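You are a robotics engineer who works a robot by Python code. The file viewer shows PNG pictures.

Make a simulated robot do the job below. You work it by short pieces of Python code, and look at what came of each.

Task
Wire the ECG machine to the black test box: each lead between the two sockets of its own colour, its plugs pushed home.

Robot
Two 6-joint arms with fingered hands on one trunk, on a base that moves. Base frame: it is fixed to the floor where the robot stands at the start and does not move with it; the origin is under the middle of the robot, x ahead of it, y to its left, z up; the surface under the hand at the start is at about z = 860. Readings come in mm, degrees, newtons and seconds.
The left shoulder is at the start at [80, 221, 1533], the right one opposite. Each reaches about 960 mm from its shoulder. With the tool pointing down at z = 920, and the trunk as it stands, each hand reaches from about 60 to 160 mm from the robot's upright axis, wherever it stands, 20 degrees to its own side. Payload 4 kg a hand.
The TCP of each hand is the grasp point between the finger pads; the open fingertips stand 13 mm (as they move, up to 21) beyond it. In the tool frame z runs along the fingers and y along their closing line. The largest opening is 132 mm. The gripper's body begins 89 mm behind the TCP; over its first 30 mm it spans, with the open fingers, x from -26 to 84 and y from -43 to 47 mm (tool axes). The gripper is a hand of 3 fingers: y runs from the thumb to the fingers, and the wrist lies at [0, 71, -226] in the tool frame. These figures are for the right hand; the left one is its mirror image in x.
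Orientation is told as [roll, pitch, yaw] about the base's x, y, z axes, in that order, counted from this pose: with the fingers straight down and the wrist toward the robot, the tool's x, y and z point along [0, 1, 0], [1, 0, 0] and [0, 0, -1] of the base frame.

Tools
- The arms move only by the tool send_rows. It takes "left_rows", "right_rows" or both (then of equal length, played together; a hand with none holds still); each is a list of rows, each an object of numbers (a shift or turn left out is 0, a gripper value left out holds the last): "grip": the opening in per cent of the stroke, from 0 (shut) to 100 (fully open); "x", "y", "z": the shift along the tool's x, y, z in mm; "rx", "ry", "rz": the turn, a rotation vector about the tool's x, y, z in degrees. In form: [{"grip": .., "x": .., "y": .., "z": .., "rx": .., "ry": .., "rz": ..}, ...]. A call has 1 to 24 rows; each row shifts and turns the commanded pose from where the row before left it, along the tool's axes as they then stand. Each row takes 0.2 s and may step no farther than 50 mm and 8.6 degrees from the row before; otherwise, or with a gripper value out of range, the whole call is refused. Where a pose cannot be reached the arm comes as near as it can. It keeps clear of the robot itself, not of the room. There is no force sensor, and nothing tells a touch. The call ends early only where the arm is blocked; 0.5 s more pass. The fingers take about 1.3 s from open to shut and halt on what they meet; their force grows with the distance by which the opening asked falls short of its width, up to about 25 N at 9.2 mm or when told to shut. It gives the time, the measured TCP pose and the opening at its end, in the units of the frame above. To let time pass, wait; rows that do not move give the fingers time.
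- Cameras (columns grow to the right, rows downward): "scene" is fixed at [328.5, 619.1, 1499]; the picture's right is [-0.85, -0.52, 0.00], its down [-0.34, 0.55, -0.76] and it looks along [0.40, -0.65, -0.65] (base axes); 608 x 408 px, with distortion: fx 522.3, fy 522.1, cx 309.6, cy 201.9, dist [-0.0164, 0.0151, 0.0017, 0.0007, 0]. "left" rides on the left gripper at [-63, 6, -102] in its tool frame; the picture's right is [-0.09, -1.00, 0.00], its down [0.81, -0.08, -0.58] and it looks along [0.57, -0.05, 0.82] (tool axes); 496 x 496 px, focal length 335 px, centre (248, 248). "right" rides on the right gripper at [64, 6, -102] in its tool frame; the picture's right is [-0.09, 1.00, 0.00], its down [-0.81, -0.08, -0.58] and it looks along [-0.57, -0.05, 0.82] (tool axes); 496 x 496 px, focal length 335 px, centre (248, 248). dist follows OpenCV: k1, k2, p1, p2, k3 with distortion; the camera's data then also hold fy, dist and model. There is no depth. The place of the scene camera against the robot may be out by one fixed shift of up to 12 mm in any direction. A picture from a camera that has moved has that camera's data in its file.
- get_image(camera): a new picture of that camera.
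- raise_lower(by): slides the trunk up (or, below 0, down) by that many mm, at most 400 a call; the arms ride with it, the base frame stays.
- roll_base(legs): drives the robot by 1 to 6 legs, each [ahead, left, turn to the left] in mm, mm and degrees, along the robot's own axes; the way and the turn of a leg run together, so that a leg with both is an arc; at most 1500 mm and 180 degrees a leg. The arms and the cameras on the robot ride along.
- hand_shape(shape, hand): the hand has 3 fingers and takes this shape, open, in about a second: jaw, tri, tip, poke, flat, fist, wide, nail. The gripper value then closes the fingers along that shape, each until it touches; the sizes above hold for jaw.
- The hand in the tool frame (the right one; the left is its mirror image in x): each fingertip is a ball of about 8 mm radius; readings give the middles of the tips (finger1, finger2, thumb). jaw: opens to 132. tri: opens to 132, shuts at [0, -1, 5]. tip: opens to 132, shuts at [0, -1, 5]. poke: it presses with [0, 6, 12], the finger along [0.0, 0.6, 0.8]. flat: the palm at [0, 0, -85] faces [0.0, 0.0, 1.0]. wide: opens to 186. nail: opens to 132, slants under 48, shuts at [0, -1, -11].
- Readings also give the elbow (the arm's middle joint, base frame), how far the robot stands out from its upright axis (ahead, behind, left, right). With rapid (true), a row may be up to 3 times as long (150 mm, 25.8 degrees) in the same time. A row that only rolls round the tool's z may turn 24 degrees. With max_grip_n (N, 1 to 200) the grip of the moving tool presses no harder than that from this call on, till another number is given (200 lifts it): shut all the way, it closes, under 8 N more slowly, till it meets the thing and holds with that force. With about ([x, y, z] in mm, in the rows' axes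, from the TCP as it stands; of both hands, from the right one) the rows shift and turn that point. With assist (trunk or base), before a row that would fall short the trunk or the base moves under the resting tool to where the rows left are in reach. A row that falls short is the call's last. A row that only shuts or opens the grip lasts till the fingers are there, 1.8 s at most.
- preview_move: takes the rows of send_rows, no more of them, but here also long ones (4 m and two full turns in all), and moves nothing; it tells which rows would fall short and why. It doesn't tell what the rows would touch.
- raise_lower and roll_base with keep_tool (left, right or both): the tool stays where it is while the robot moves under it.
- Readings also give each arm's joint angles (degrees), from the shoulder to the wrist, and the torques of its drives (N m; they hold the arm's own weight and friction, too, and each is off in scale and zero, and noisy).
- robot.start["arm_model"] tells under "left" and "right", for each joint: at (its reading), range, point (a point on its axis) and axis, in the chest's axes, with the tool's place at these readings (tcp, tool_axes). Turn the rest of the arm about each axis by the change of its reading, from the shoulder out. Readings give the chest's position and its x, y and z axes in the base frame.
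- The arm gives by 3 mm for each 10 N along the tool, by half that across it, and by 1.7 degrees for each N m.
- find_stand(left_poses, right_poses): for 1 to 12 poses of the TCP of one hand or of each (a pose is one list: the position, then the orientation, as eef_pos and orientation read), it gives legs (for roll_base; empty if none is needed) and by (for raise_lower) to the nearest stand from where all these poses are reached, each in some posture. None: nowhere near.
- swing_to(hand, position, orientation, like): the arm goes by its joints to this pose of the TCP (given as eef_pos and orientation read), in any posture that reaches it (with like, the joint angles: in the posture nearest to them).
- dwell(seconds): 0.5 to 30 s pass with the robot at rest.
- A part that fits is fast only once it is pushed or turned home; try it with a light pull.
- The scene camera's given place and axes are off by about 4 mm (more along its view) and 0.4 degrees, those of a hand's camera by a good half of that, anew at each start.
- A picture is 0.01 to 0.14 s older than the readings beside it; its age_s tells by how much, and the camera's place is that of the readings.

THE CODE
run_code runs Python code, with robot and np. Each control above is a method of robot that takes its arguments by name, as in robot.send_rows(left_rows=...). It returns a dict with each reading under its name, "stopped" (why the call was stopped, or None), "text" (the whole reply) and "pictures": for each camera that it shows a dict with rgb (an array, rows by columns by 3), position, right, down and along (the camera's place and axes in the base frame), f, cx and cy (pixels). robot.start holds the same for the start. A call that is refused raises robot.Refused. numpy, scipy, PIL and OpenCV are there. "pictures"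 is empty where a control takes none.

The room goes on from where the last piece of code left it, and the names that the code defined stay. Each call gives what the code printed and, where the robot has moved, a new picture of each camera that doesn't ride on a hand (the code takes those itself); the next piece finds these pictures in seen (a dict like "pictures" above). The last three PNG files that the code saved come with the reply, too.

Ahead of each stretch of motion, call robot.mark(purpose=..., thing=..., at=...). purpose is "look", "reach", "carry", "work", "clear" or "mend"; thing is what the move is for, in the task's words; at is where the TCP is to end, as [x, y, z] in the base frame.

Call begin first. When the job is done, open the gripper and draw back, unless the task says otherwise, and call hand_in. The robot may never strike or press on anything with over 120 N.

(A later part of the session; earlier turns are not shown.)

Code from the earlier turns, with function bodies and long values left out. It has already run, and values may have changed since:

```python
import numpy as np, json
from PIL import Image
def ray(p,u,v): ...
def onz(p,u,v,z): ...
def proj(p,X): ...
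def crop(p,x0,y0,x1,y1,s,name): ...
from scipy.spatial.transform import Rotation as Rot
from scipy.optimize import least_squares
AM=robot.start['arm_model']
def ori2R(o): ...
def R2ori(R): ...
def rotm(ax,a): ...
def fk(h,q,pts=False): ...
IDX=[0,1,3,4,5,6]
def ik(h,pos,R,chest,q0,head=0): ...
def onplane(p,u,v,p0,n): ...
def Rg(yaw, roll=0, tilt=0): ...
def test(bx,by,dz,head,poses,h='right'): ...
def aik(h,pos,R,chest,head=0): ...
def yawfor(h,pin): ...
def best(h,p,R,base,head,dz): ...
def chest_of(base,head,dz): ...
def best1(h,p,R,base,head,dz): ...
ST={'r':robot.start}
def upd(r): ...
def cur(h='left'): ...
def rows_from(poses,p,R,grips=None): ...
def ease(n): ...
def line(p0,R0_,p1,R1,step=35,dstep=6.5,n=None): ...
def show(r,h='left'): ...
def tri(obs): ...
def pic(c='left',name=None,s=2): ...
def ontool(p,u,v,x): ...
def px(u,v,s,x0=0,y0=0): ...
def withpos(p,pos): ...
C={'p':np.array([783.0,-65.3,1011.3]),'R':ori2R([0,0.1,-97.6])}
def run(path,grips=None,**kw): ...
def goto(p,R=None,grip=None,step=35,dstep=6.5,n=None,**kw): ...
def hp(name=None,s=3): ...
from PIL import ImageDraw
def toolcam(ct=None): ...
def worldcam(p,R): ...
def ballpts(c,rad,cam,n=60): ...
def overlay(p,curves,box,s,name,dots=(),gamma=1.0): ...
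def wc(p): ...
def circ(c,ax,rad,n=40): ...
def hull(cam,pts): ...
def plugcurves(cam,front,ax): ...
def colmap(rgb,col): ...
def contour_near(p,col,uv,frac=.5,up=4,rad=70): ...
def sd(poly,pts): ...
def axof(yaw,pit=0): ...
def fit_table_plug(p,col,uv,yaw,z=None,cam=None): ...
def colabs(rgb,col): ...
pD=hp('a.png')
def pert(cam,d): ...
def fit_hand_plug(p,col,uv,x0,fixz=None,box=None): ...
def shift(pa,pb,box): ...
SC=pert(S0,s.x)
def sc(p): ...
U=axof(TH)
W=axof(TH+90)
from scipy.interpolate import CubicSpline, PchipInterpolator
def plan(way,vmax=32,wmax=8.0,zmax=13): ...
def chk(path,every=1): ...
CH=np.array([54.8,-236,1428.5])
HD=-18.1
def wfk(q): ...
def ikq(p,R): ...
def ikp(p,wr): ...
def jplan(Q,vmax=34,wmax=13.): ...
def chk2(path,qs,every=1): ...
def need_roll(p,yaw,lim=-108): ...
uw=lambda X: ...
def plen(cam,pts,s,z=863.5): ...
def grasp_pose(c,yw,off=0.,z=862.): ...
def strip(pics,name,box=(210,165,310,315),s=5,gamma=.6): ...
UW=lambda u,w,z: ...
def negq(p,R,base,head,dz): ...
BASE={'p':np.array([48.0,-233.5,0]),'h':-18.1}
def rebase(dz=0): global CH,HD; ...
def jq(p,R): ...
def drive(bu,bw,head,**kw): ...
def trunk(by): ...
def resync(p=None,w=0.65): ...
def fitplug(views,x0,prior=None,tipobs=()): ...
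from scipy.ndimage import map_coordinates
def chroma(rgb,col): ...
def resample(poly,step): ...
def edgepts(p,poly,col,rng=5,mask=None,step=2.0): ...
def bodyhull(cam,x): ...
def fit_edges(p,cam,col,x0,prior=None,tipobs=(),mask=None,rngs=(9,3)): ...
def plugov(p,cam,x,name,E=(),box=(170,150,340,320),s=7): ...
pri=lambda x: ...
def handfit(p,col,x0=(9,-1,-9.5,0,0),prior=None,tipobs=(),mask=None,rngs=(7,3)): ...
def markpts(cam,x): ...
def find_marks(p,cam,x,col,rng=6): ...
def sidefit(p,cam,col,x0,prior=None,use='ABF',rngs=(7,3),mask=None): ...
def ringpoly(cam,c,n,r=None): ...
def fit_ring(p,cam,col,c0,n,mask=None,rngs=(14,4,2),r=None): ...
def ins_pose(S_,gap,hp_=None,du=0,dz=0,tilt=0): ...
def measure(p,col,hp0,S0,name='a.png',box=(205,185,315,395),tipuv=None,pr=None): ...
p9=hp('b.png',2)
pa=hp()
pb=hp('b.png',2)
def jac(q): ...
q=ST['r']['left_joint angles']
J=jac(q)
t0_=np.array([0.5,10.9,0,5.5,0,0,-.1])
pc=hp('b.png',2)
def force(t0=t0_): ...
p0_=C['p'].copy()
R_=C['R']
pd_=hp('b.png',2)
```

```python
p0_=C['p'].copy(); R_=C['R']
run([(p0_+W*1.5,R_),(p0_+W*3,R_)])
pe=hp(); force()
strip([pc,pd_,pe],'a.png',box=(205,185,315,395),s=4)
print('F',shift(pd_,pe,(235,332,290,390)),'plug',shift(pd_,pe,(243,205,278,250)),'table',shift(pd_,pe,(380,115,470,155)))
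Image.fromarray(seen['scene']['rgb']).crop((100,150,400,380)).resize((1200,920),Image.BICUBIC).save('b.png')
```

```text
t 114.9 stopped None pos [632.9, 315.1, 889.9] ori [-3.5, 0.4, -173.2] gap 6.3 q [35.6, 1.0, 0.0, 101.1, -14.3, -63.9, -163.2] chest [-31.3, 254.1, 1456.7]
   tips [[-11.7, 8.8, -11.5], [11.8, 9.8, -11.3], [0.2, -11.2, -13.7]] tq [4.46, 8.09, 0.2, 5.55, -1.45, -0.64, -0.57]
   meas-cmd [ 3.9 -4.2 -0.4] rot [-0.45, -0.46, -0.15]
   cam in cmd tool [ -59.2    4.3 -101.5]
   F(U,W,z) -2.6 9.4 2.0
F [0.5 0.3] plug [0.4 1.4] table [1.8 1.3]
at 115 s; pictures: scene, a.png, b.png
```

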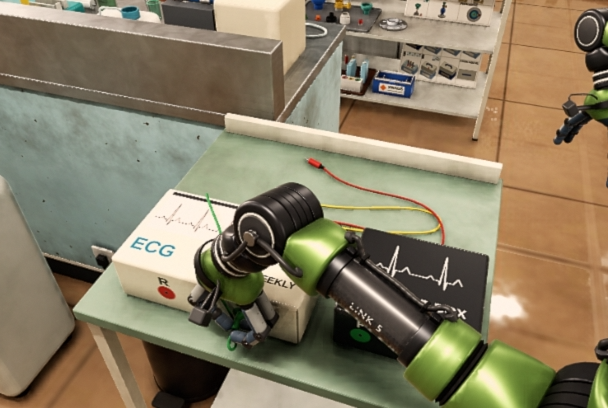

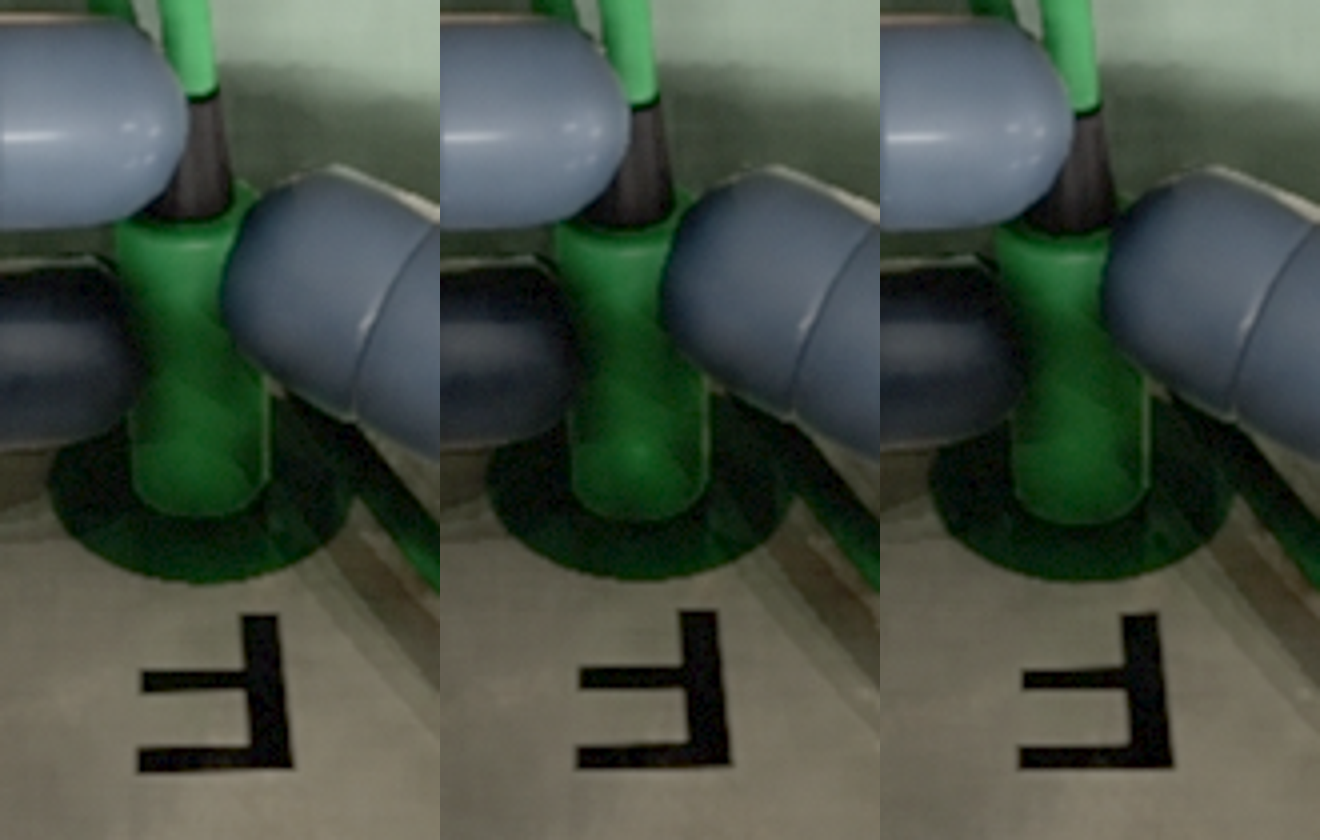

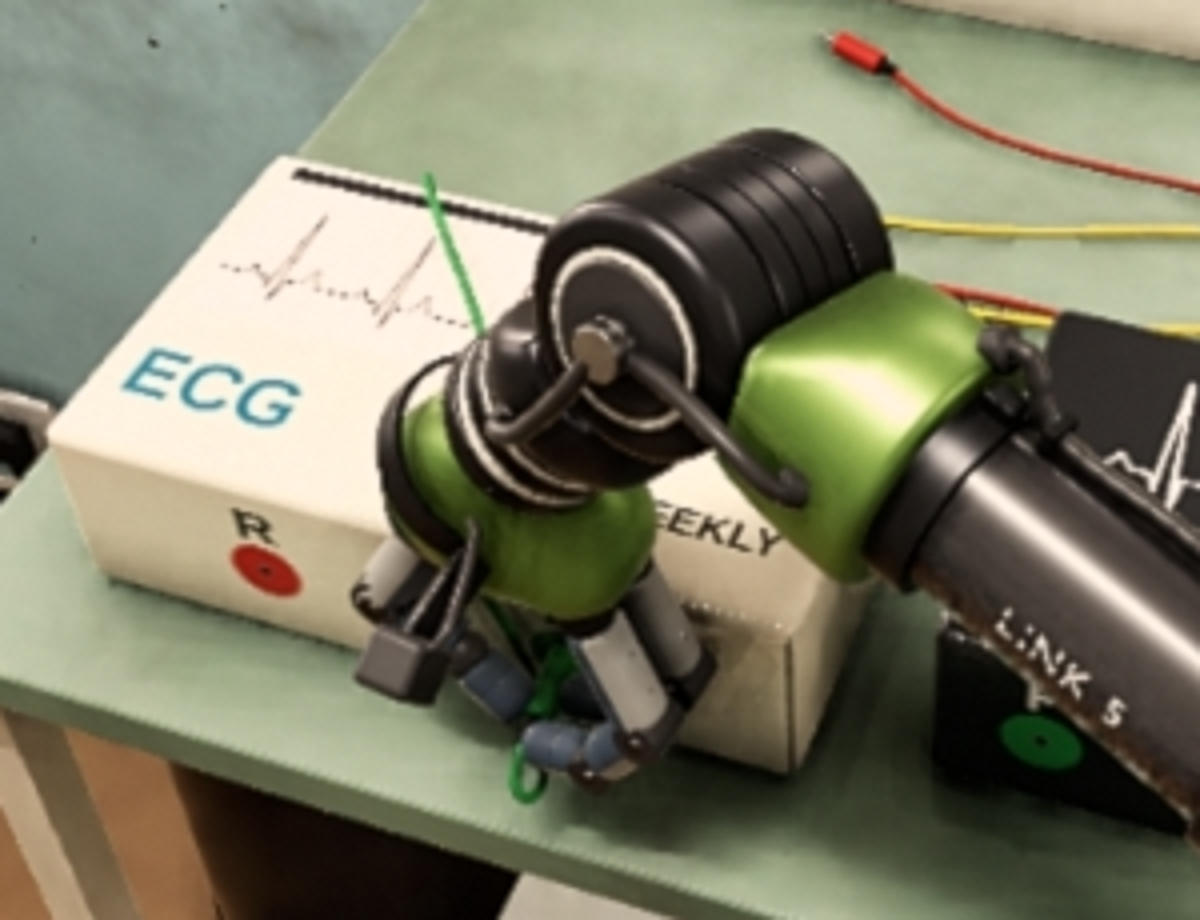

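```python
print(AM['left']['range'], CH, HD, BASE, ST['r']['trunk travel left (down, up)'], ST['r']['stands out'], ST['r']['right_eef_pos'], uw(np.array(ST['r']['right_eef_pos'])))
sp=seen['scene']; 
for uv_,z_ in [((207.5,193.5),945),((210,202),945),((220,232),945)]:
    X=onz(SC,*uv_,z_); print(uw(X))
```

```text
[[-107.0, 107.0], [-66.0, 124.0], [0.0, 0.0], [2.0, 147.0], [-164.0, 164.0], [-115.0, 115.0], [-172.0, 172.0]] [ -35.3  260.3 1453.5] -45.464120736196314 {'p': array([-39.9, 264.9,   0. ]), 'h': np.float64(-45.464120736196314)} [-710.0, 130.0] [783.0, 290.0, 571.0, 296.0] [294.3, -338.5, 909.6] (211.0, -395.8)
(821.4, -36.5)
(807.6, -18.5)
(761.2, 39.6)
at 115 s; pictures: none, as the robot has not moved
```

```python
def reach(p,R,bu,bw,head,dz):
    q,m=negq(p,R,bu*U+bw*W,head,dz); return q,m
print('stand B view poses')
for (u,w,z) in [(780,-60,1030),(780,-100,1030),(760,-60,1000),(820,-40,950)]:
    for yaw,tilt in [(-167,0),(-167,-30),(-140,0),(-140,-20),(-110,0),(-80,0)]:
        q,m=jq(UW(u,w,z),Rg(yaw,0,tilt)); print((u,w,z),yaw,tilt,round(m),np.round(q[IDX]).tolist())
print('grasp hanging')
for bw in (263,150,50,-50):
    for tilt in (0,-30,-50,-70,-85):
        out=[]
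        for head in (-45,-25):
            for dz in (-75,-150,-250):
                q,m=reach(UW(825,-45,915),Rg(-167,0,tilt),23,bw,head,dz); out.append(round(m))
        print(bw,tilt,out)
```

```text
stand B view poses
(780, -60, 1030) -167 0 30 [19.0, 37.0, 72.0, -25.0, -77.0, -142.0]
(780, -60, 1030) -167 -30 15 [12.0, 54.0, 35.0, -48.0, -80.0, -140.0]
(780, -60, 1030) -140 0 27 [17.0, 42.0, 64.0, -37.0, -88.0, -116.0]
(780, -60, 1030) -140 -20 -99 [nan, nan, nan, nan, nan, nan]
(780, -60, 1030) -110 0 13 [17.0, 50.0, 49.0, -41.0, -102.0, -89.0]
(780, -60, 1030) -80 0 5 [18.0, 62.0, 25.0, -33.0, -110.0, -58.0]
(780, -100, 1030) -167 0 34 [16.0, 42.0, 64.0, -27.0, -75.0, -138.0]
(780, -100, 1030) -167 -30 -99 [nan, nan, nan, nan, nan, nan]
(780, -100, 1030) -140 0 29 [15.0, 47.0, 53.0, -38.0, -86.0, -111.0]
(780, -100, 1030) -140 -20 -99 [nan, nan, nan, nan, nan, nan]
(780, -100, 1030) -110 0 12 [14.0, 58.0, 32.0, -40.0, -97.0, -82.0]
(780, -100, 1030) -80 0 -99 [nan, nan, nan, nan, nan, nan]
(760, -60, 1000) -167 0 32 [18.0, 33.0, 74.0, -26.0, -76.0, -140.0]
(760, -60, 1000) -167 -30 17 [10.0, 51.0, 37.0, -48.0, -80.0, -137.0]
(760, -60, 1000) -140 0 28 [16.0, 38.0, 65.0, -37.0, -87.0, -114.0]
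(760, -60, 1000) -140 -20 2 [14.0, 60.0, 22.0, -44.0, -87.0, -111.0]
(760, -60, 1000) -110 0 13 [16.0, 46.0, 51.0, -41.0, -102.0, -87.0]
(760, -60, 1000) -80 0 4 [17.0, 56.0, 31.0, -33.0, -111.0, -57.0]
(820, -40, 950) -167 0 33 [23.0, 39.0, 55.0, -25.0, -62.0, -139.0]
(820, -40, 950) -167 -30 -99 [nan, nan, nan, nan, nan, nan]
(820, -40, 950) -140 0 23 [21.0, 46.0, 43.0, -38.0, -73.0, -109.0]
(820, -40, 950) -140 -20 -99 [nan, nan, nan, nan, nan, nan]
(820, -40, 950) -110 0 -99 [nan, nan, nan, nan, nan, nan]
(820, -40, 950) -80 0 -99 [nan, nan, nan, nan, nan, nan]
grasp hanging
263 0 [25, 30, 25, -99, -99, 20]
263 -30 [-99, -99, 14, -99, -99, -99]
263 -50 [-99, -99, -99, -99, -99, -99]
263 -70 [-99, -99, -99, -99, -99, -99]
263 -85 [-99, -99, -99, -99, -99, -99]
150 0 [22, 18, 14, 23, 26, 21]
150 -30 [16, 20, 10, -99, -99, 15]
150 -50 [-99, -99, 11, -99, -99, -99]
150 -70 [-99, -99, -99, -99, -99, -99]
150 -85 [-99, -99, -99, -99, -99, -99]
50 0 [10, 8, 5, 19, 15, 12]
50 -30 [18, 9, -1, 6, 19, 8]
50 -50 [10, 13, -1, -99, -99, 12]
50 -70 [-99, -99, 2, -99, -99, -99]
50 -85 [-99, -99, 8, -99, -99, -99]
-50 0 [-2, -3, -4, 7, 5, 3]
-50 -30 [7, -1, -99, 17, 7, -2]
-50 -50 [15, 3, -99, -99, 13, -1]
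-50 -70 [-99, 10, -8, -99, -99, 3]
-50 -85 [-99, -99, -4, -99, -99, -99]
at 115 s; pictures: none, as the robot has not moved
```

```python
p0_=C['p'].copy(); R_=C['R']
robot.mark(purpose='clear',thing='green plug at the ECG',at=[float(v) for v in p0_+[0,0,70]])
y0_=-173.05
def plan3(way,vmax=32,wmax=8.0):
    """way: (pos,yaw,roll,tilt)"""
    A=np.array([np.r_[w[0],w[1],w[2],w[3]] for w in way],float)
    def LL(d): return np.maximum(np.linalg.norm(d[:,:3],axis=1)/vmax,np.linalg.norm(d[:,3:],axis=1)/wmax)
    t=np.r_[0,np.cumsum(LL(np.diff(A,axis=0))+1e-6)]; sp=PchipInterpolator(t,A); tt=np.linspace(0,t[-1],600); B=sp(tt)
    s=np.r_[0,np.cumsum(LL(np.diff(B,axis=0)))]; n=int(np.ceil(s[-1]+1.6)); wts=np.ones(n)
    if n>=5: wts[[0,-1]]=.4; wts[[1,-2]]=.8
    ss=np.cumsum(wts)/wts.sum()*s[-1]
    return [(b[:3],Rg(b[3],b[4],b[5])) for b in (sp(np.interp(x,s,tt)) for x in ss)]
def ypr(R):
    s=least_squares(lambda x:Rot.from_matrix(Rg(*x)@R.T).as_rotvec(),[np.degrees(np.arctan2(R[1,0],R[0,0]))-90,0,0]); x=s.x
    if x[0]>60: x[0]-=360
    return x
def here(): return (C['p'].copy(),*ypr(C['R']))
def margins(path): 
    m=[jq(p,R)[1] for p,R in path]; return np.round(m).tolist()
print(here())
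a=(p0_-W*2,*ypr(R_))
way=[a,(a[0]+W*3+[0,0,40],a[1],0,-3),(a[0]+W*0+U*8+[0,0,85],-169,0,0),(UW(750,70,1008),-152,0,0),(UW(815,-70,1010),-129,0,0)]
path=plan3(way); print(len(path),margins(path))
run([(a[0],R_),(a[0],R_)]+path[:4],[14]*6)
robot.mark(purpose='reach',thing='second plug of the green lead',at=[float(v) for v in path[-1][0]])
pf=hp('a.png',2)
```

```text
(array([629. , 319.3, 890.3]), np.float64(-173.05000000031737), np.float64(-9.087981106001677e-09), np.float64(-3.9999996865924747))
13 [9.0, 7.0, 8.0, 13.0, 19.0, 25.0, 30.0, 29.0, 28.0, 28.0, 28.0, 28.0, 20.0]
t 116.7 stopped None pos [649.6, 313.4, 982.6] ori [0.4, 0.1, -166.3] gap 18.7 q [36.7, 6.5, 0.0, 110.6, -13.9, -79.1, -159.7] chest [-31.6, 256.5, 1457.6]
   tips [[-11.8, 18.1, -11.0], [11.6, 18.1, -11.4], [-0.3, -19.0, -11.3]] tq [-0.38, 13.36, -1.01, 5.15, -0.09, 0.19, 0.03]
   meas-cmd [ 2.9  0.4 -2.9] rot [-0.36, -0.19, -0.04]
   cam in cmd tool [-66.2   6.1 -99.4]
at 117 s; pictures: scene, a.png
```

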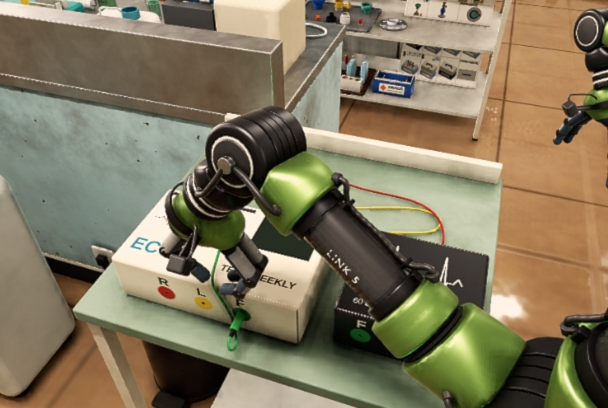

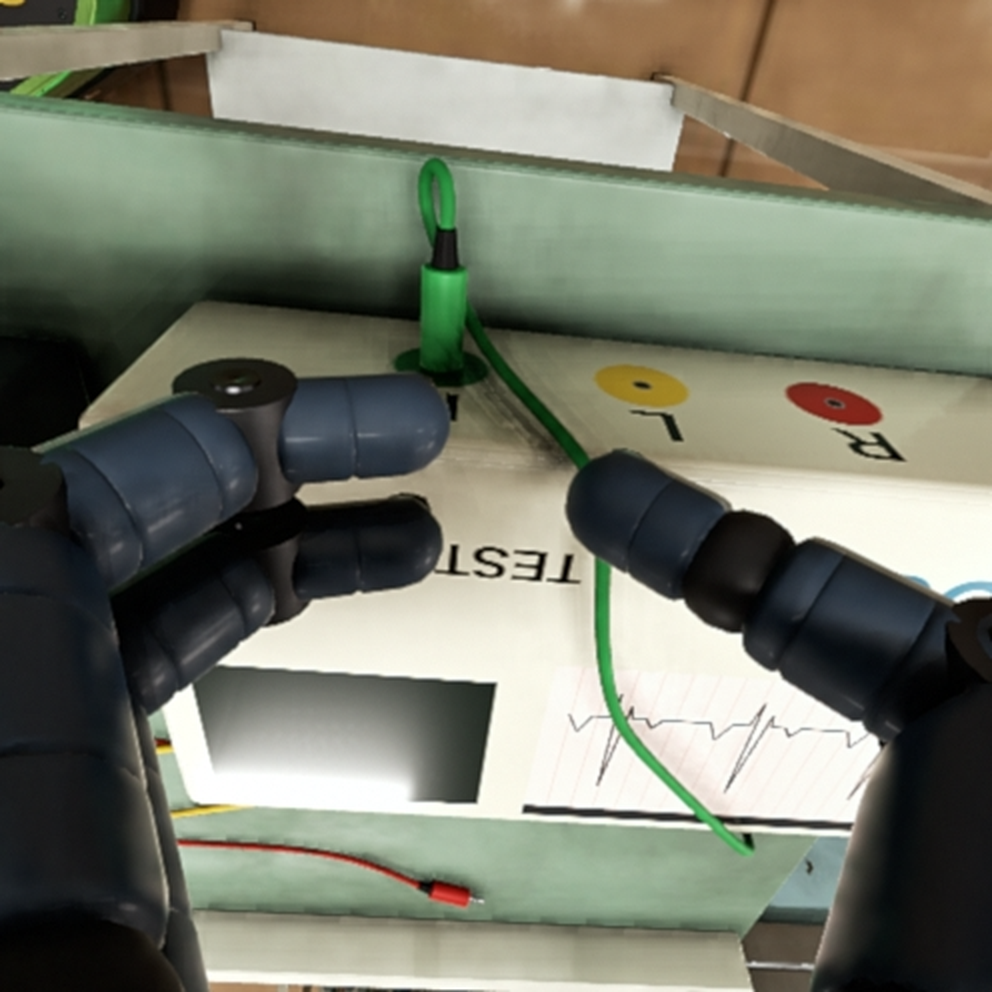

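```python
run(path[4:],[14]*len(path[4:]))
pg_=hp('a.png',2)
```

```text
t 118.9 stopped None pos [809.5, 113.7, 1011.9] ori [0.2, 0.1, -128.8] gap 18.6 q [18.0, 49.6, 0.0, 46.3, -39.0, -86.7, -102.6] chest [-31.3, 256.2, 1457.0]
   tips [[-11.8, 18.1, -11.0], [11.6, 18.1, -11.4], [-0.3, -19.0, -11.3]] tq [-0.29, 27.97, -0.3, 4.98, -0.33, -0.07, -0.1]
   meas-cmd [-0.5 -0.7  1.9] rot [-0.05, -0.22, 0.2]
   cam in cmd tool [ -64.7    6.9 -102.9]
at 119 s; pictures: scene, a.png
```

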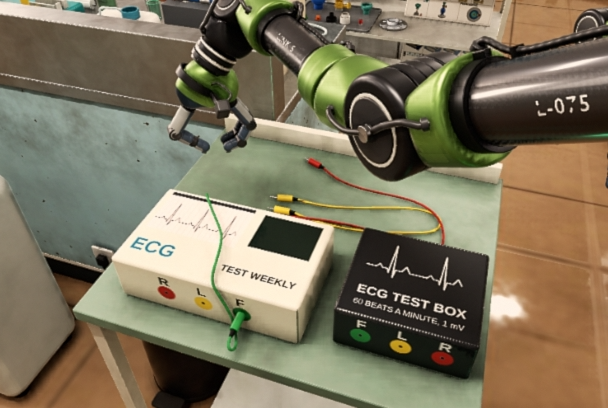

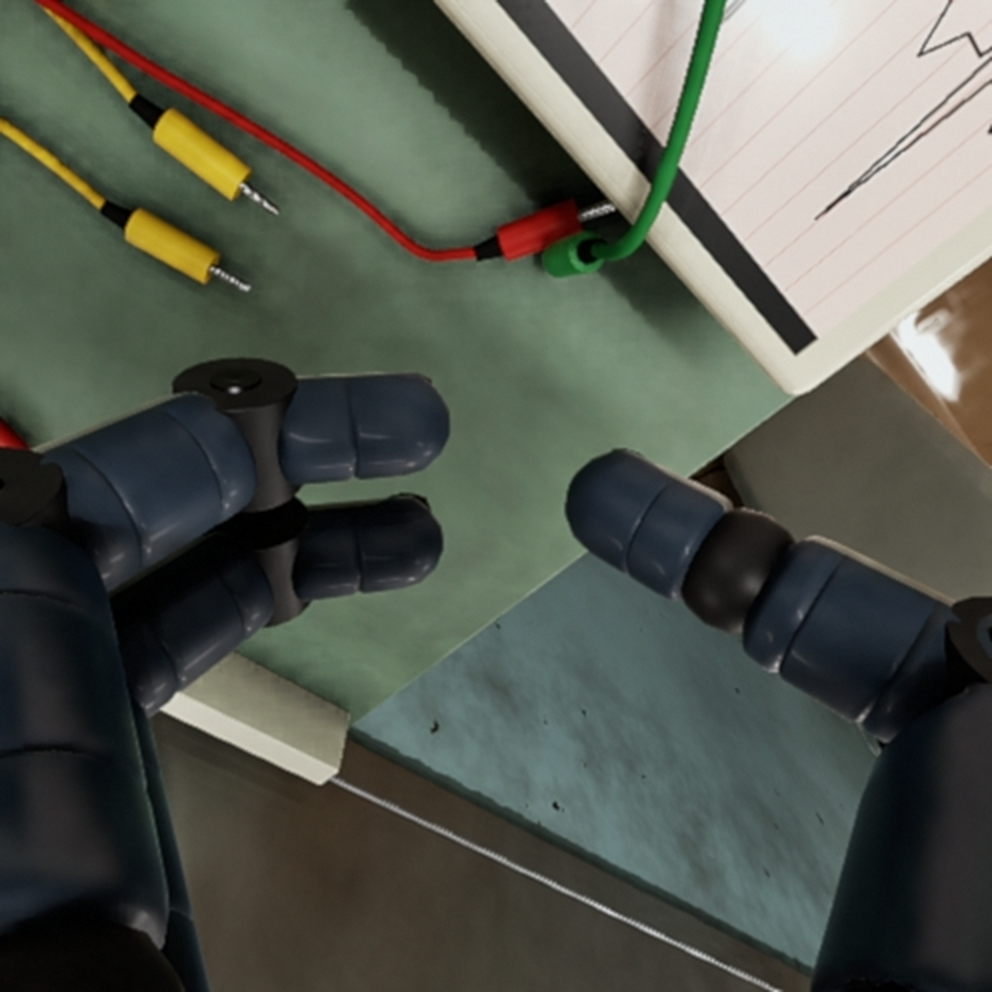

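```python
wg=wc(pg_); wf=wc(pf)
Image.fromarray((255*(pg_['rgb']/255.)**.7).astype(np.uint8)).crop((230,70,350,160)).resize((1200,900),Image.BICUBIC).save('a.png')
Image.fromarray(pf['rgb']).crop((330,380,410,440)).resize((960,720),Image.BICUBIC).save('b.png')
Image.fromarray(seen['scene']['rgb']).crop((160,170,300,360)).resize((840,1140),Image.BICUBIC).save('c.png')
scg=seen['scene']
```

```text
at 119 s; pictures: a.png, b.png, c.png
```

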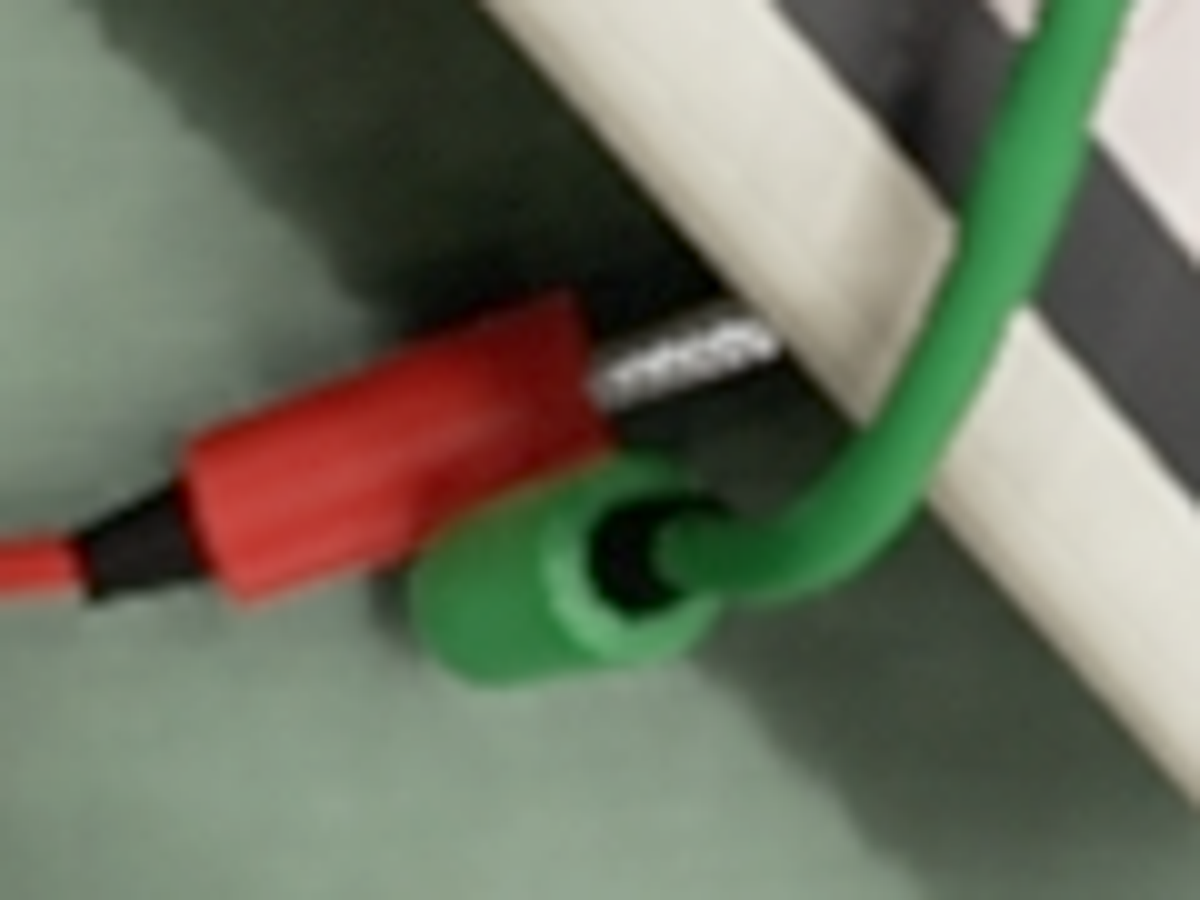

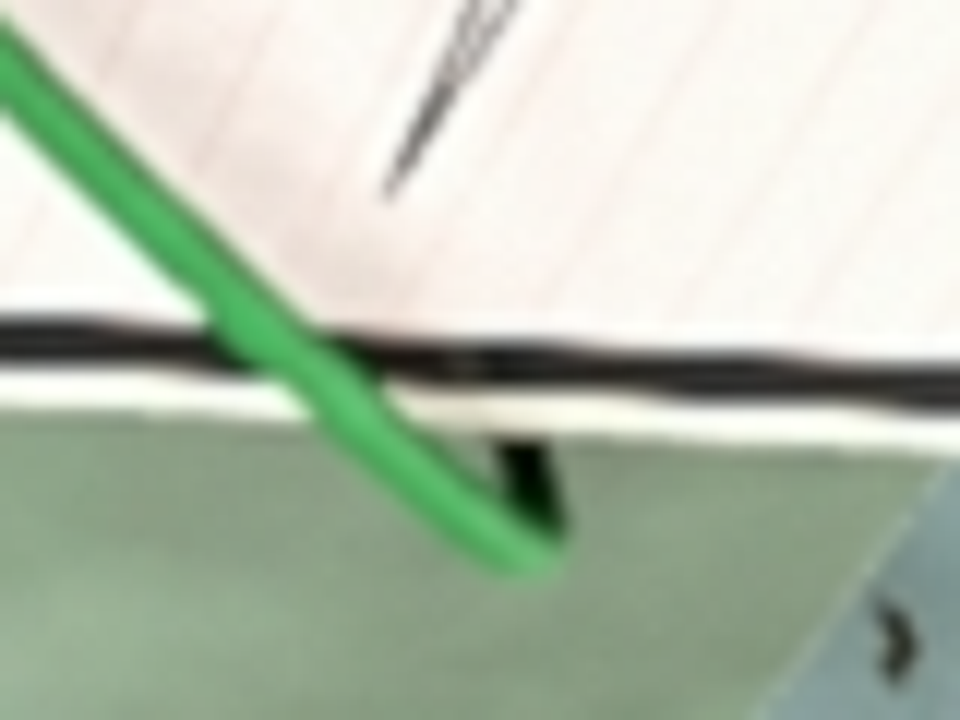

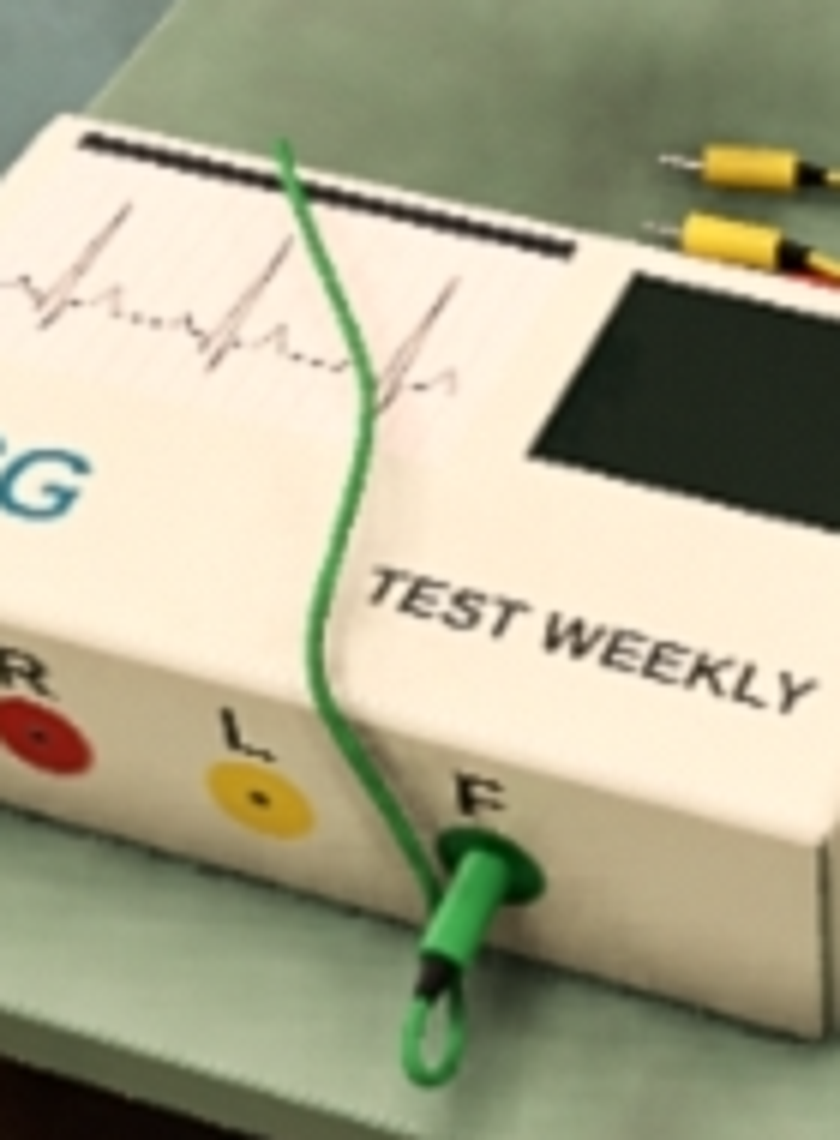

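```python
from scipy.interpolate import splprep, splev
from scipy.spatial import cKDTree
def trace(p,col,seed,rng=3,n=60):
    """refine a hand-given polyline to the middle of the cable"""
    seed=np.array(seed,float); tck,_=splprep(seed.T,s=0,k=min(3,len(seed)-1)); t=np.linspace(0,1,n); Q=np.array(splev(t,tck)).T; D=np.array(splev(t,tck,der=1)).T; D/=np.linalg.norm(D,axis=1)[:,None]; N=D[:,::-1]*[-1,1]
    ch=chroma(p['rgb'],col); o=np.arange(-rng,rng+.01,.25); out=[]
    for q,nn in zip(Q,N):
        xy=q+o[:,None]*nn; c=map_coordinates(ch,[xy[:,1],xy[:,0]],order=1,mode='nearest'); w=np.clip(c-(c.max()+c.min())/2,0,None); out.append(q+nn*(w@o)/w.sum())
    return np.array(out)
cs=trace(scg,'g',[(160+x/6-.4,170+y/6-.4) for x,y in [(283,148),(297,200),(330,280),(365,370),(368,430),(345,520),(322,600),(316,660),(325,705),(370,780),(410,850),(432,900)]],3,120)
cf=trace(pf,'g',[(x/2,y/2) for x,y in [(602,570),(602,620),(607,680),(625,730),(660,775),(700,812),(745,850)]],7,80)
cg=trace(pg_,'g',[(x/2,y/2) for x,y in [(714,4),(700,60),(683,120),(665,180),(648,218),(630,246),(600,250)]],8,40)
def curve3(camA,ca,camB,cb):
    out=[]
    RB=[ray(camB,*q) for q in cb]; oB=RB[0][0]; rB=np.array([r[1] for r in RB])
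    for q in ca:
        o,r=ray(camA,*q); n=np.cross(r,oB-o); n/=np.linalg.norm(n); s=rB@n; idx=np.where(s[:-1]*s[1:]<=0)[0]
        for i in idx:
            w=s[i]/(s[i]-s[i+1]); X,e=tri([(camA,*q),(camB,*(cb[i]*(1-w)+cb[i+1]*w))])
            if 900<X[2]<990: out.append(X)
    return np.array(out)
for nm_,X in (('f-s',curve3(wf,cf[::8],SC,cs)),('g-s',curve3(wg,cg[::4],SC,cs)),('g-f',curve3(wg,cg[::4],wf,cf))):
    print(nm_); 
    for x in X: print('  ',uw(x),round(x[2],1))
# plug
def fg(x):
    ax=axof(x[2],x[3]); tip=np.array([x[0],x[1],863.3]); return np.r_[proj(wg,tip-ax*14)[0]-[279,130],proj(wg,tip-ax*42)[0]-[292.5,125.5]]
s=least_squares(fg,[*onz(wg,275,131,863)[:2],-77,-70]); ax=axof(*s.x[2:]); tip=np.r_[s.x[:2],863.3]; print(uw(tip),s.x[2:],uw(tip-ax*52),(tip-ax*52)[2])
overlay(pg_,plugcurves(wg,tip-ax*14,ax),(230,70,350,160),10,'a.png',gamma=.7)
print([uw(onz(wg,x/2,y/2,943)) for x,y in [(437,0),(600,195),(795,395),(930,290)]])
```

```text
f-s
   (729.9, 116.6) 962.7
   (731.0, 108.1) 965.6
   (733.0, 97.7) 967.0
   (736.3, 85.5) 967.5
   (741.1, 72.5) 967.8
   (748.4, 59.0) 967.5
   (758.0, 46.6) 967.0
   (768.4, 34.7) 966.9
   (779.7, 22.0) 966.8
   (796.3, -0.8) 961.6
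g-s
   (796.2, 2.4) 968.5
   (799.1, -0.5) 966.3
   (801.6, -3.9) 966.1
   (803.8, -7.8) 967.6
   (806.6, -11.5) 966.2
g-f
   (796.7, 2.9) 965.7
   (799.3, -0.3) 965.0
   (802.2, -3.5) 963.3
   (805.3, -7.0) 960.8
   (808.6, -10.8) 958.3
   (811.9, -15.0) 956.4
   (822.8, -36.0) 945.9
(833.6, -64.3) [-63.6 -65.8] (828.7, -43.6) 910.7439949309191
[(759.9, -30.4), (811.1, -32.2), (889.1, -29.4), (888.2, 10.0)]
at 119 s; pictures: a.png
```

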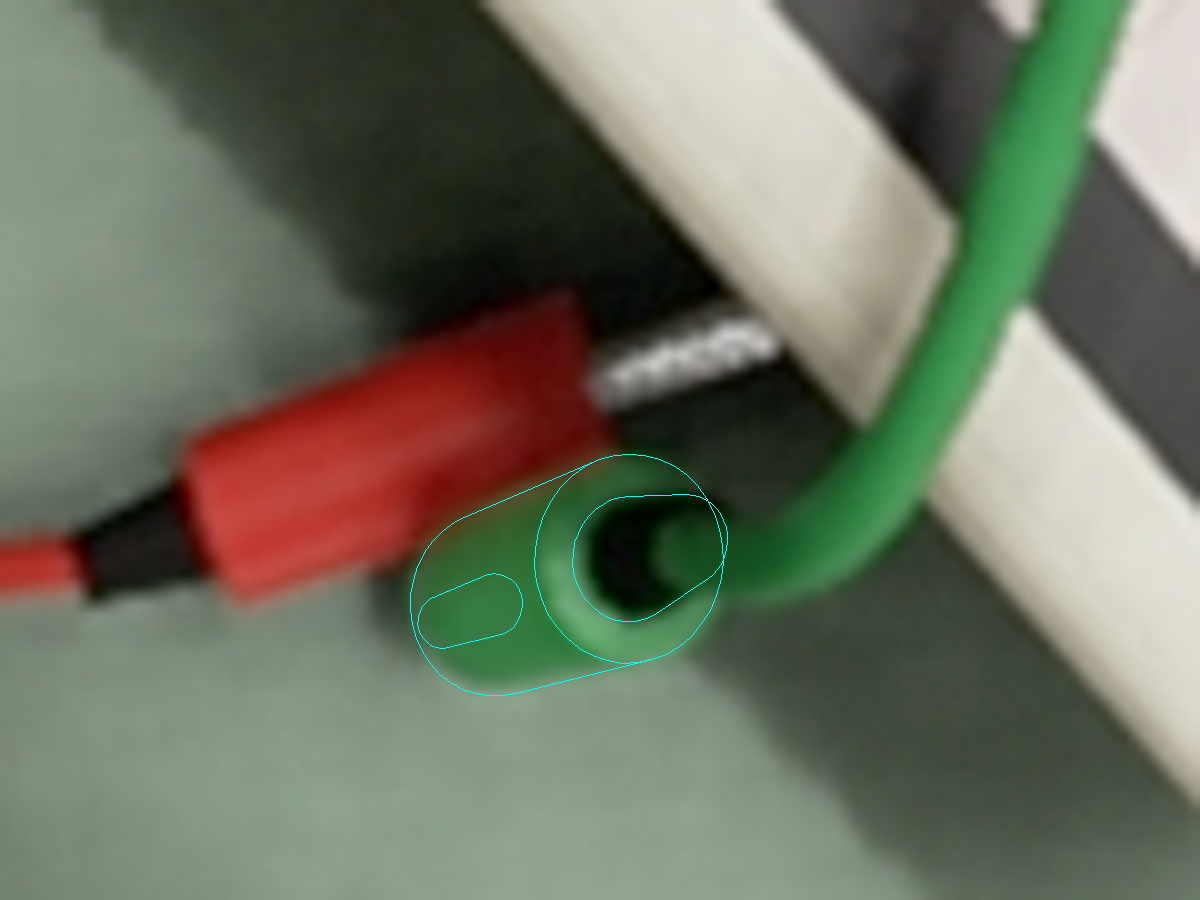

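```python
g2ax=ax.copy(); g2tip=tip.copy(); g2c=tip-ax*28; print(uw(g2c),g2c[2])
def Rplug(yaw,pit,psi):
    return Rg(yaw-90,0,pit)@rotm([1,0,0],psi)
print(Rplug(-63.6,-66,0)[:,0],g2ax)
for bu,bw,head in [(23,263,-45.4),(45,200,-45.4),(45,130,-45.4),(45,50,-45.4),(45,130,-30),(45,50,-30)]:
    for pit in (-66,-52):
        for dz in (-75,-175,-275):
            o=[]
            for psi in (-45,-30,-15,0,15,30,45):
                R=Rplug(-63.6,pit,psi); p=g2c-R@[6,0,-11.5]
                o.append(round(reach(p,R,bu,bw,head,dz)[1]))
            if max(o)>0: print((bu,bw,head),pit,dz,o)
for psi in (-30,30):
    R=Rplug(-63.6,-52,psi); print(psi,'z',uw(R[:,2]*100),R[2,2],'y',uw(R[:,1]*100),R[2,1])
```

```text
(831.0, -53.2) 888.8467665012641
[ 0.2 -0.4 -0.9] [ 0.2 -0.4 -0.9]
(23, 263, -45.4) -66 -275 [-99, -99, -99, -99, -99, -99, 6]
(23, 263, -45.4) -52 -275 [-99, -99, -99, -99, -99, -99, 23]
(45, 200, -45.4) -66 -175 [-99, -99, -99, -99, -99, -99, 8]
(45, 200, -45.4) -66 -275 [-99, -99, -99, -99, -99, 18, 13]
(45, 200, -45.4) -52 -175 [-99, -99, -99, -99, -99, 4, 25]
(45, 200, -45.4) -52 -275 [-99, -99, -99, -99, 14, 20, 21]
(45, 130, -45.4) -66 -175 [-99, -99, -99, -99, -99, 15, 27]
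(45, 130, -45.4) -66 -275 [-99, -99, -99, -99, 14, 8, 6]
(45, 130, -45.4) -52 -75 [-99, -99, -99, -99, -99, -99, 4]
(45, 130, -45.4) -52 -175 [-99, -99, -99, -99, 15, 30, 34]
(45, 130, -45.4) -52 -275 [-99, -99, -99, 18, 14, 12, 14]
(45, 50, -45.4) -66 -75 [-99, -99, -99, -99, -99, -99, 17]
(45, 50, -45.4) -66 -175 [-99, -99, -99, -99, 19, 19, 21]
(45, 50, -45.4) -66 -275 [-99, -99, -99, 10, 3, 0, 0]
(45, 50, -45.4) -52 -75 [-99, -99, -99, -99, -99, 22, 30]
(45, 50, -45.4) -52 -175 [-99, -99, -99, 19, 21, 22, 29]
(45, 50, -45.4) -52 -275 [-99, -99, 15, 8, 5, 5, 8]
(45, 130, -30) -66 -175 [-99, -99, -99, -99, -99, -99, 1]
(45, 130, -30) -66 -275 [-99, -99, -99, -99, -99, 16, 14]
(45, 130, -30) -52 -175 [-99, -99, -99, -99, -99, -99, 22]
(45, 130, -30) -52 -275 [-99, -99, -99, -99, 7, 21, 21]
(45, 50, -30) -66 -175 [-99, -99, -99, -99, -99, 14, 27]
(45, 50, -30) -66 -275 [-99, -99, -99, -99, 14, 7, 6]
(45, 50, -30) -52 -75 [-99, -99, -99, -99, -99, -99, 2]
(45, 50, -30) -52 -175 [-99, -99, -99, -99, 13, 30, 34]
(45, 50, -30) -52 -275 [-99, -99, -99, 14, 13, 12, 14]
-30 z (-64.5, 54.7) -0.5331784777634264 y (-75.1, -58.5) 0.3078307376628291
30 z (32.8, 78.0) -0.5331784777634264 y (-93.4, 18.2) -0.3078307376628291
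at 119 s; pictures: none, as the robot has not moved
```

```python
names=['pD','pE','pF','pG','pL','pM','pN','pO','pY','pZ','p2','p3']
ims=[]
for nme in names:
    q=globals()[nme]
    if isinstance(q,dict) and 'rgb' in q and q['rgb'].shape[0]==496:
        im=Image.fromarray((255*(q['rgb']/255.)**.7).astype(np.uint8)).crop((150,130,350,350)).resize((400,440),Image.BICUBIC); ImageDraw.Draw(im).text((5,5),nme,fill=(255,255,0)); ims.append(im)
        print(nme,np.round(q.get('tips',0),1).tolist(),q['C'][0] if 'C' in q else '')
out=Image.new('RGB',(1600,440*3))
for i,im in enumerate(ims): out.paste(im,(400*(i%4),440*(i//4)))
out.save('a.png')
Image.fromarray(pD['rgb']).resize((992,992),Image.BICUBIC).save('b.png')
```

```text
pD [[-12.2, 19.1, 6.5], [12.1, 19.2, 4.2], [-1.1, -20.3, 4.0]] [752.8 -64.6 876.5]
pE [[-11.5, 7.8, 4.9], [11.8, 10.7, 5.3], [-1.2, -11.2, 3.6]] [751.9 -63.7 875.9]
pF [[-11.7, 16.5, 5.2], [12.5, 17.0, 4.7], [-0.1, -18.0, 4.0]] [752.9 -62.9 872.7]
pG [[-11.6, 8.1, 4.6], [12.2, 9.7, 4.2], [0.4, -11.5, 2.8]] [752.9 -62.9 872.7]
pL [[-12.0, 20.3, -9.8], [11.2, 20.0, -9.6], [0.1, -20.4, -11.7]] [770.9 -56.5 863.5]
pM [[-12.3, 18.9, -11.5], [12.0, 17.7, -10.8], [0.1, -17.4, -13.4]] [770.9 -56.5 856. ]
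pN [[-12.0, 12.7, -11.0], [11.5, 11.9, -11.4], [0.0, -12.7, -12.5]] [770.9 -56.5 856. ]
pO [[-12.0, 12.7, -11.0], [11.5, 11.9, -11.4], [0.0, -12.7, -12.5]] [770.9 -56.5 914. ]
pY [[-11.8, 19.6, -11.1], [12.3, 18.5, -11.3], [0.3, -19.5, -11.4]] [831.7 324.  993.6]
pZ [[-11.2, 20.8, -10.6], [12.1, 20.7, -11.2], [0.0, -21.8, -12.3]] [828.  329.7 949.6]
p2 [[-12.6, 8.8, -10.7], [12.0, 9.0, -10.8], [-0.2, -16.0, -12.0]] [828.1 327.7 937.3]
p3 [[-12.2, 9.4, -11.5], [11.8, 10.0, -10.9], [0.5, -14.1, -11.7]] [828.1 327.7 967.3]
at 119 s; pictures: a.png, b.png
```

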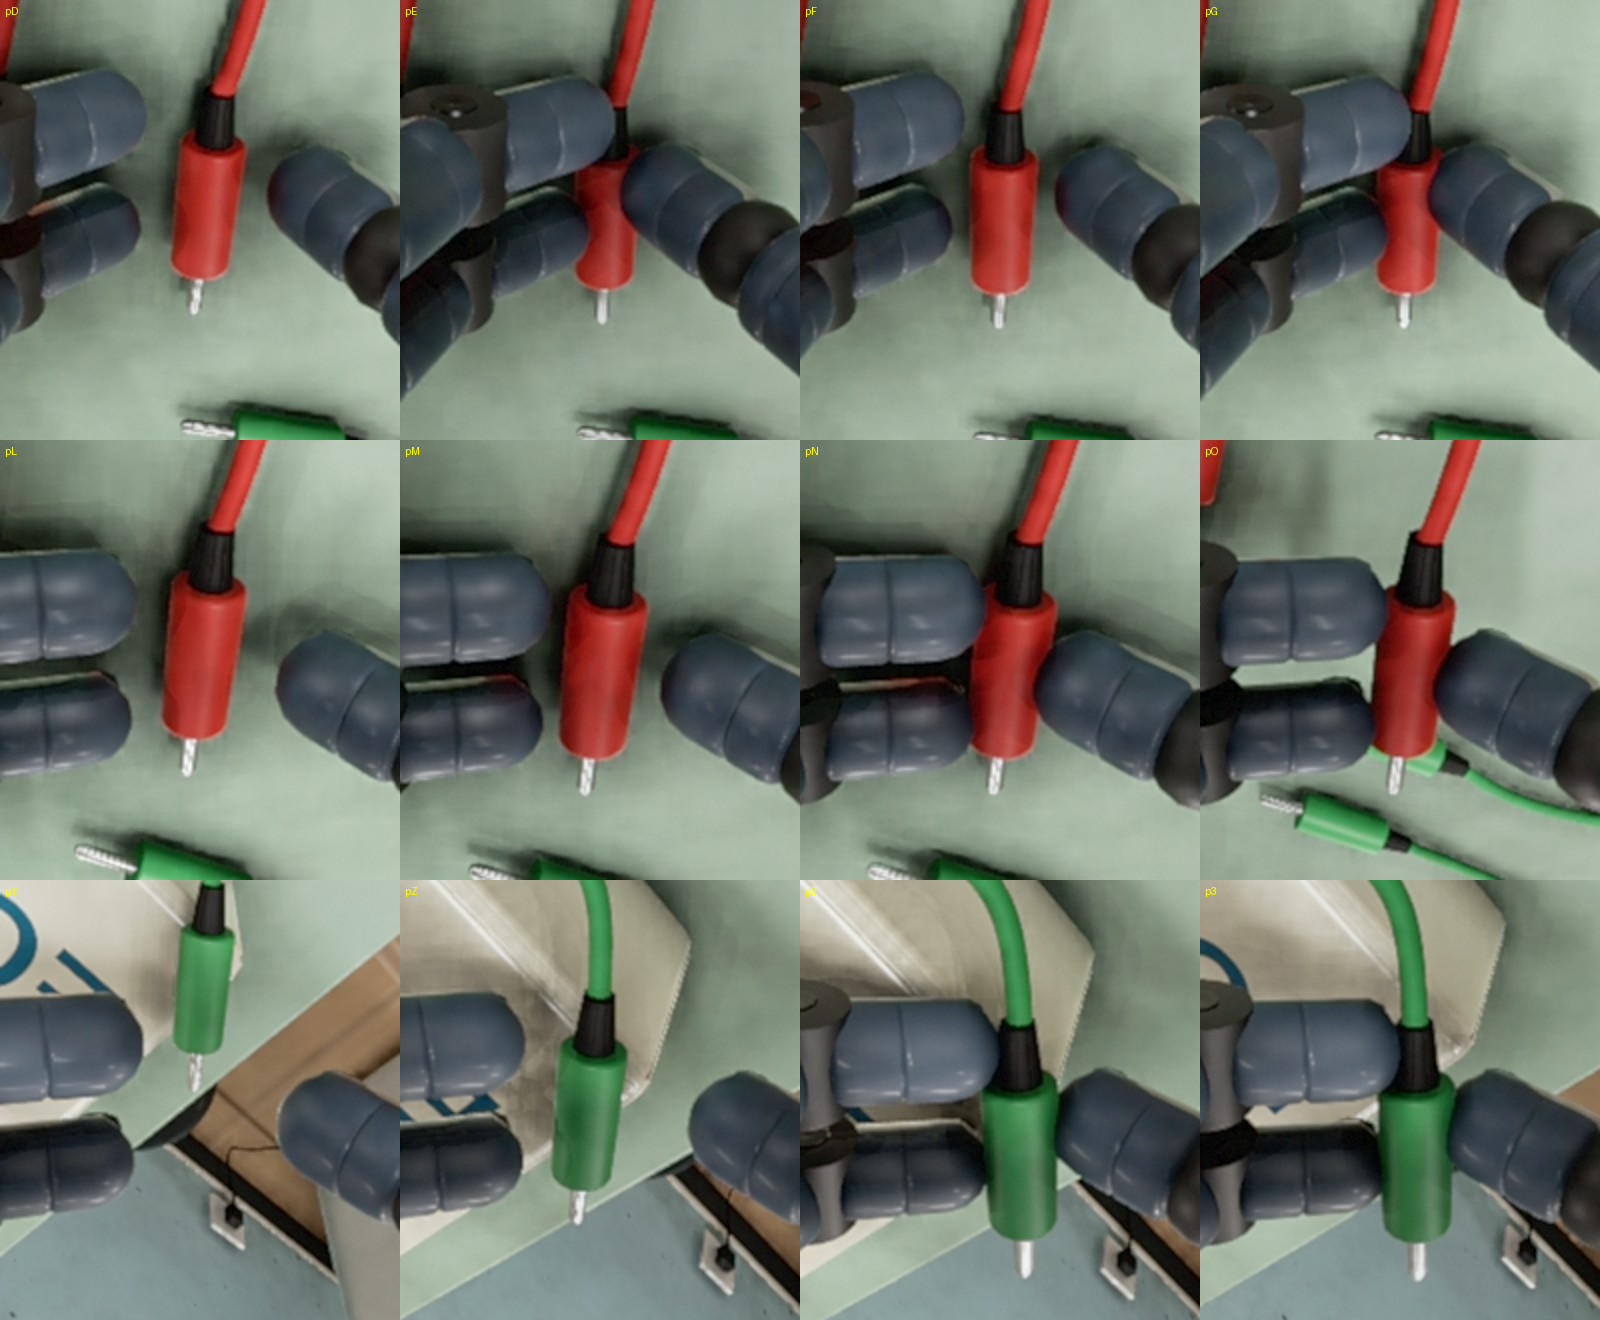

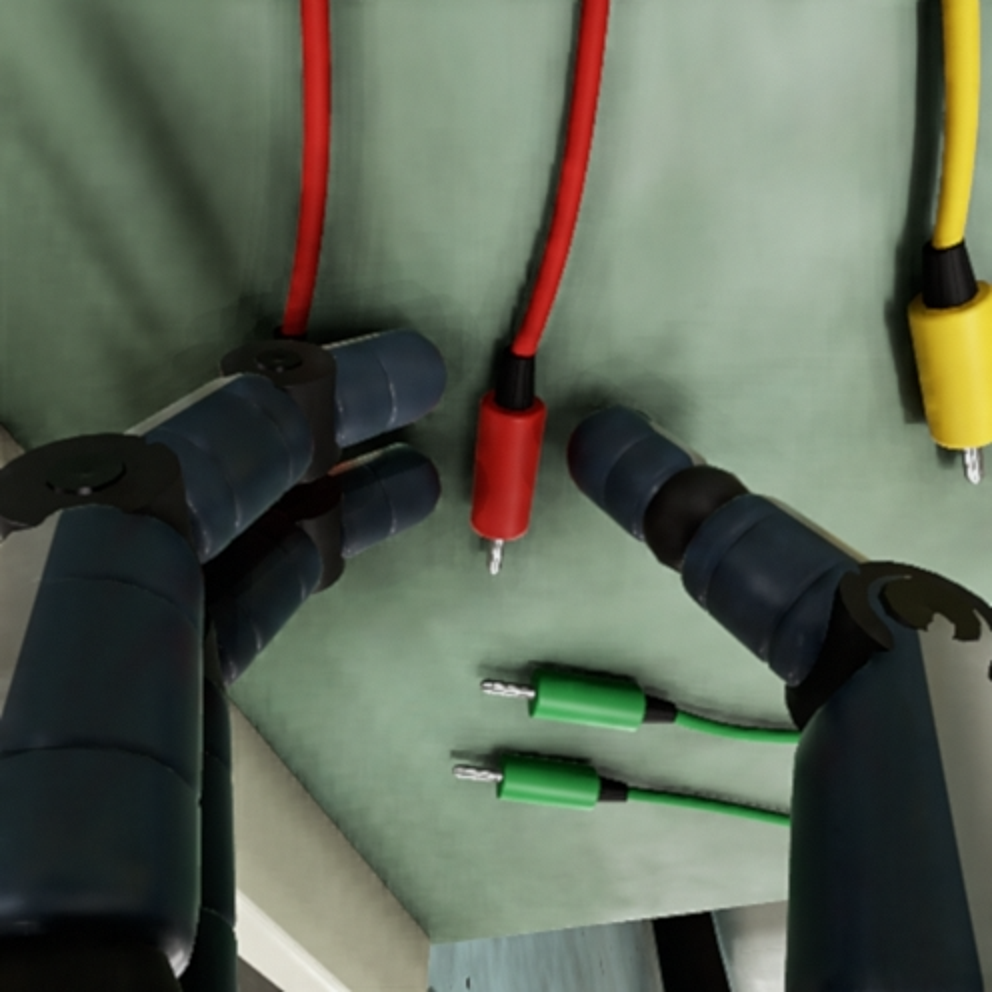

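```python
cab=UW(789,10.5,966); Rp=Rg(-127,0,-5)
tgt=cab-Rp@[0,-1,-12.5]
hov=tgt+[0,0,26]
way=[here(),(UW(800,-25,998),-128,0,-2),(hov,-127,0,-5)]
path=plan3(way); print(len(path),margins(path),jq(tgt,Rp))
robot.mark(purpose='reach',thing='green lead, near its second plug',at=[float(v) for v in tgt])
run(path,[16]*len(path))
ph_=hp('a.png',2)
```

```text
5 [24.0, 27.0, 25.0, 24.0, 24.0] (array([  22.1,   39.9,    0. ,   54. ,  -40.1,  -87.9, -106.1]), np.float64(27.059050584884645))
t 120.4 stopped None pos [766.8, 187.6, 980.8] ori [-4.2, -0.2, -127.4] gap 20.5 q [22.0, 38.1, 0.0, 62.1, -39.4, -91.8, -110.2] chest [-31.7, 256.7, 1457.0]
   tips [[-11.9, 19.5, -10.3], [11.6, 18.1, -11.4], [-0.3, -19.0, -11.3]] tq [0.01, 25.99, 0.11, 4.37, -0.36, 0.0, -0.05]
   meas-cmd [1.7 0.7 1.3] rot [-0.64, -0.52, -0.4]
   cam in cmd tool [ -64.4    4.7 -101.4]
at 120 s; pictures: scene, a.png
```

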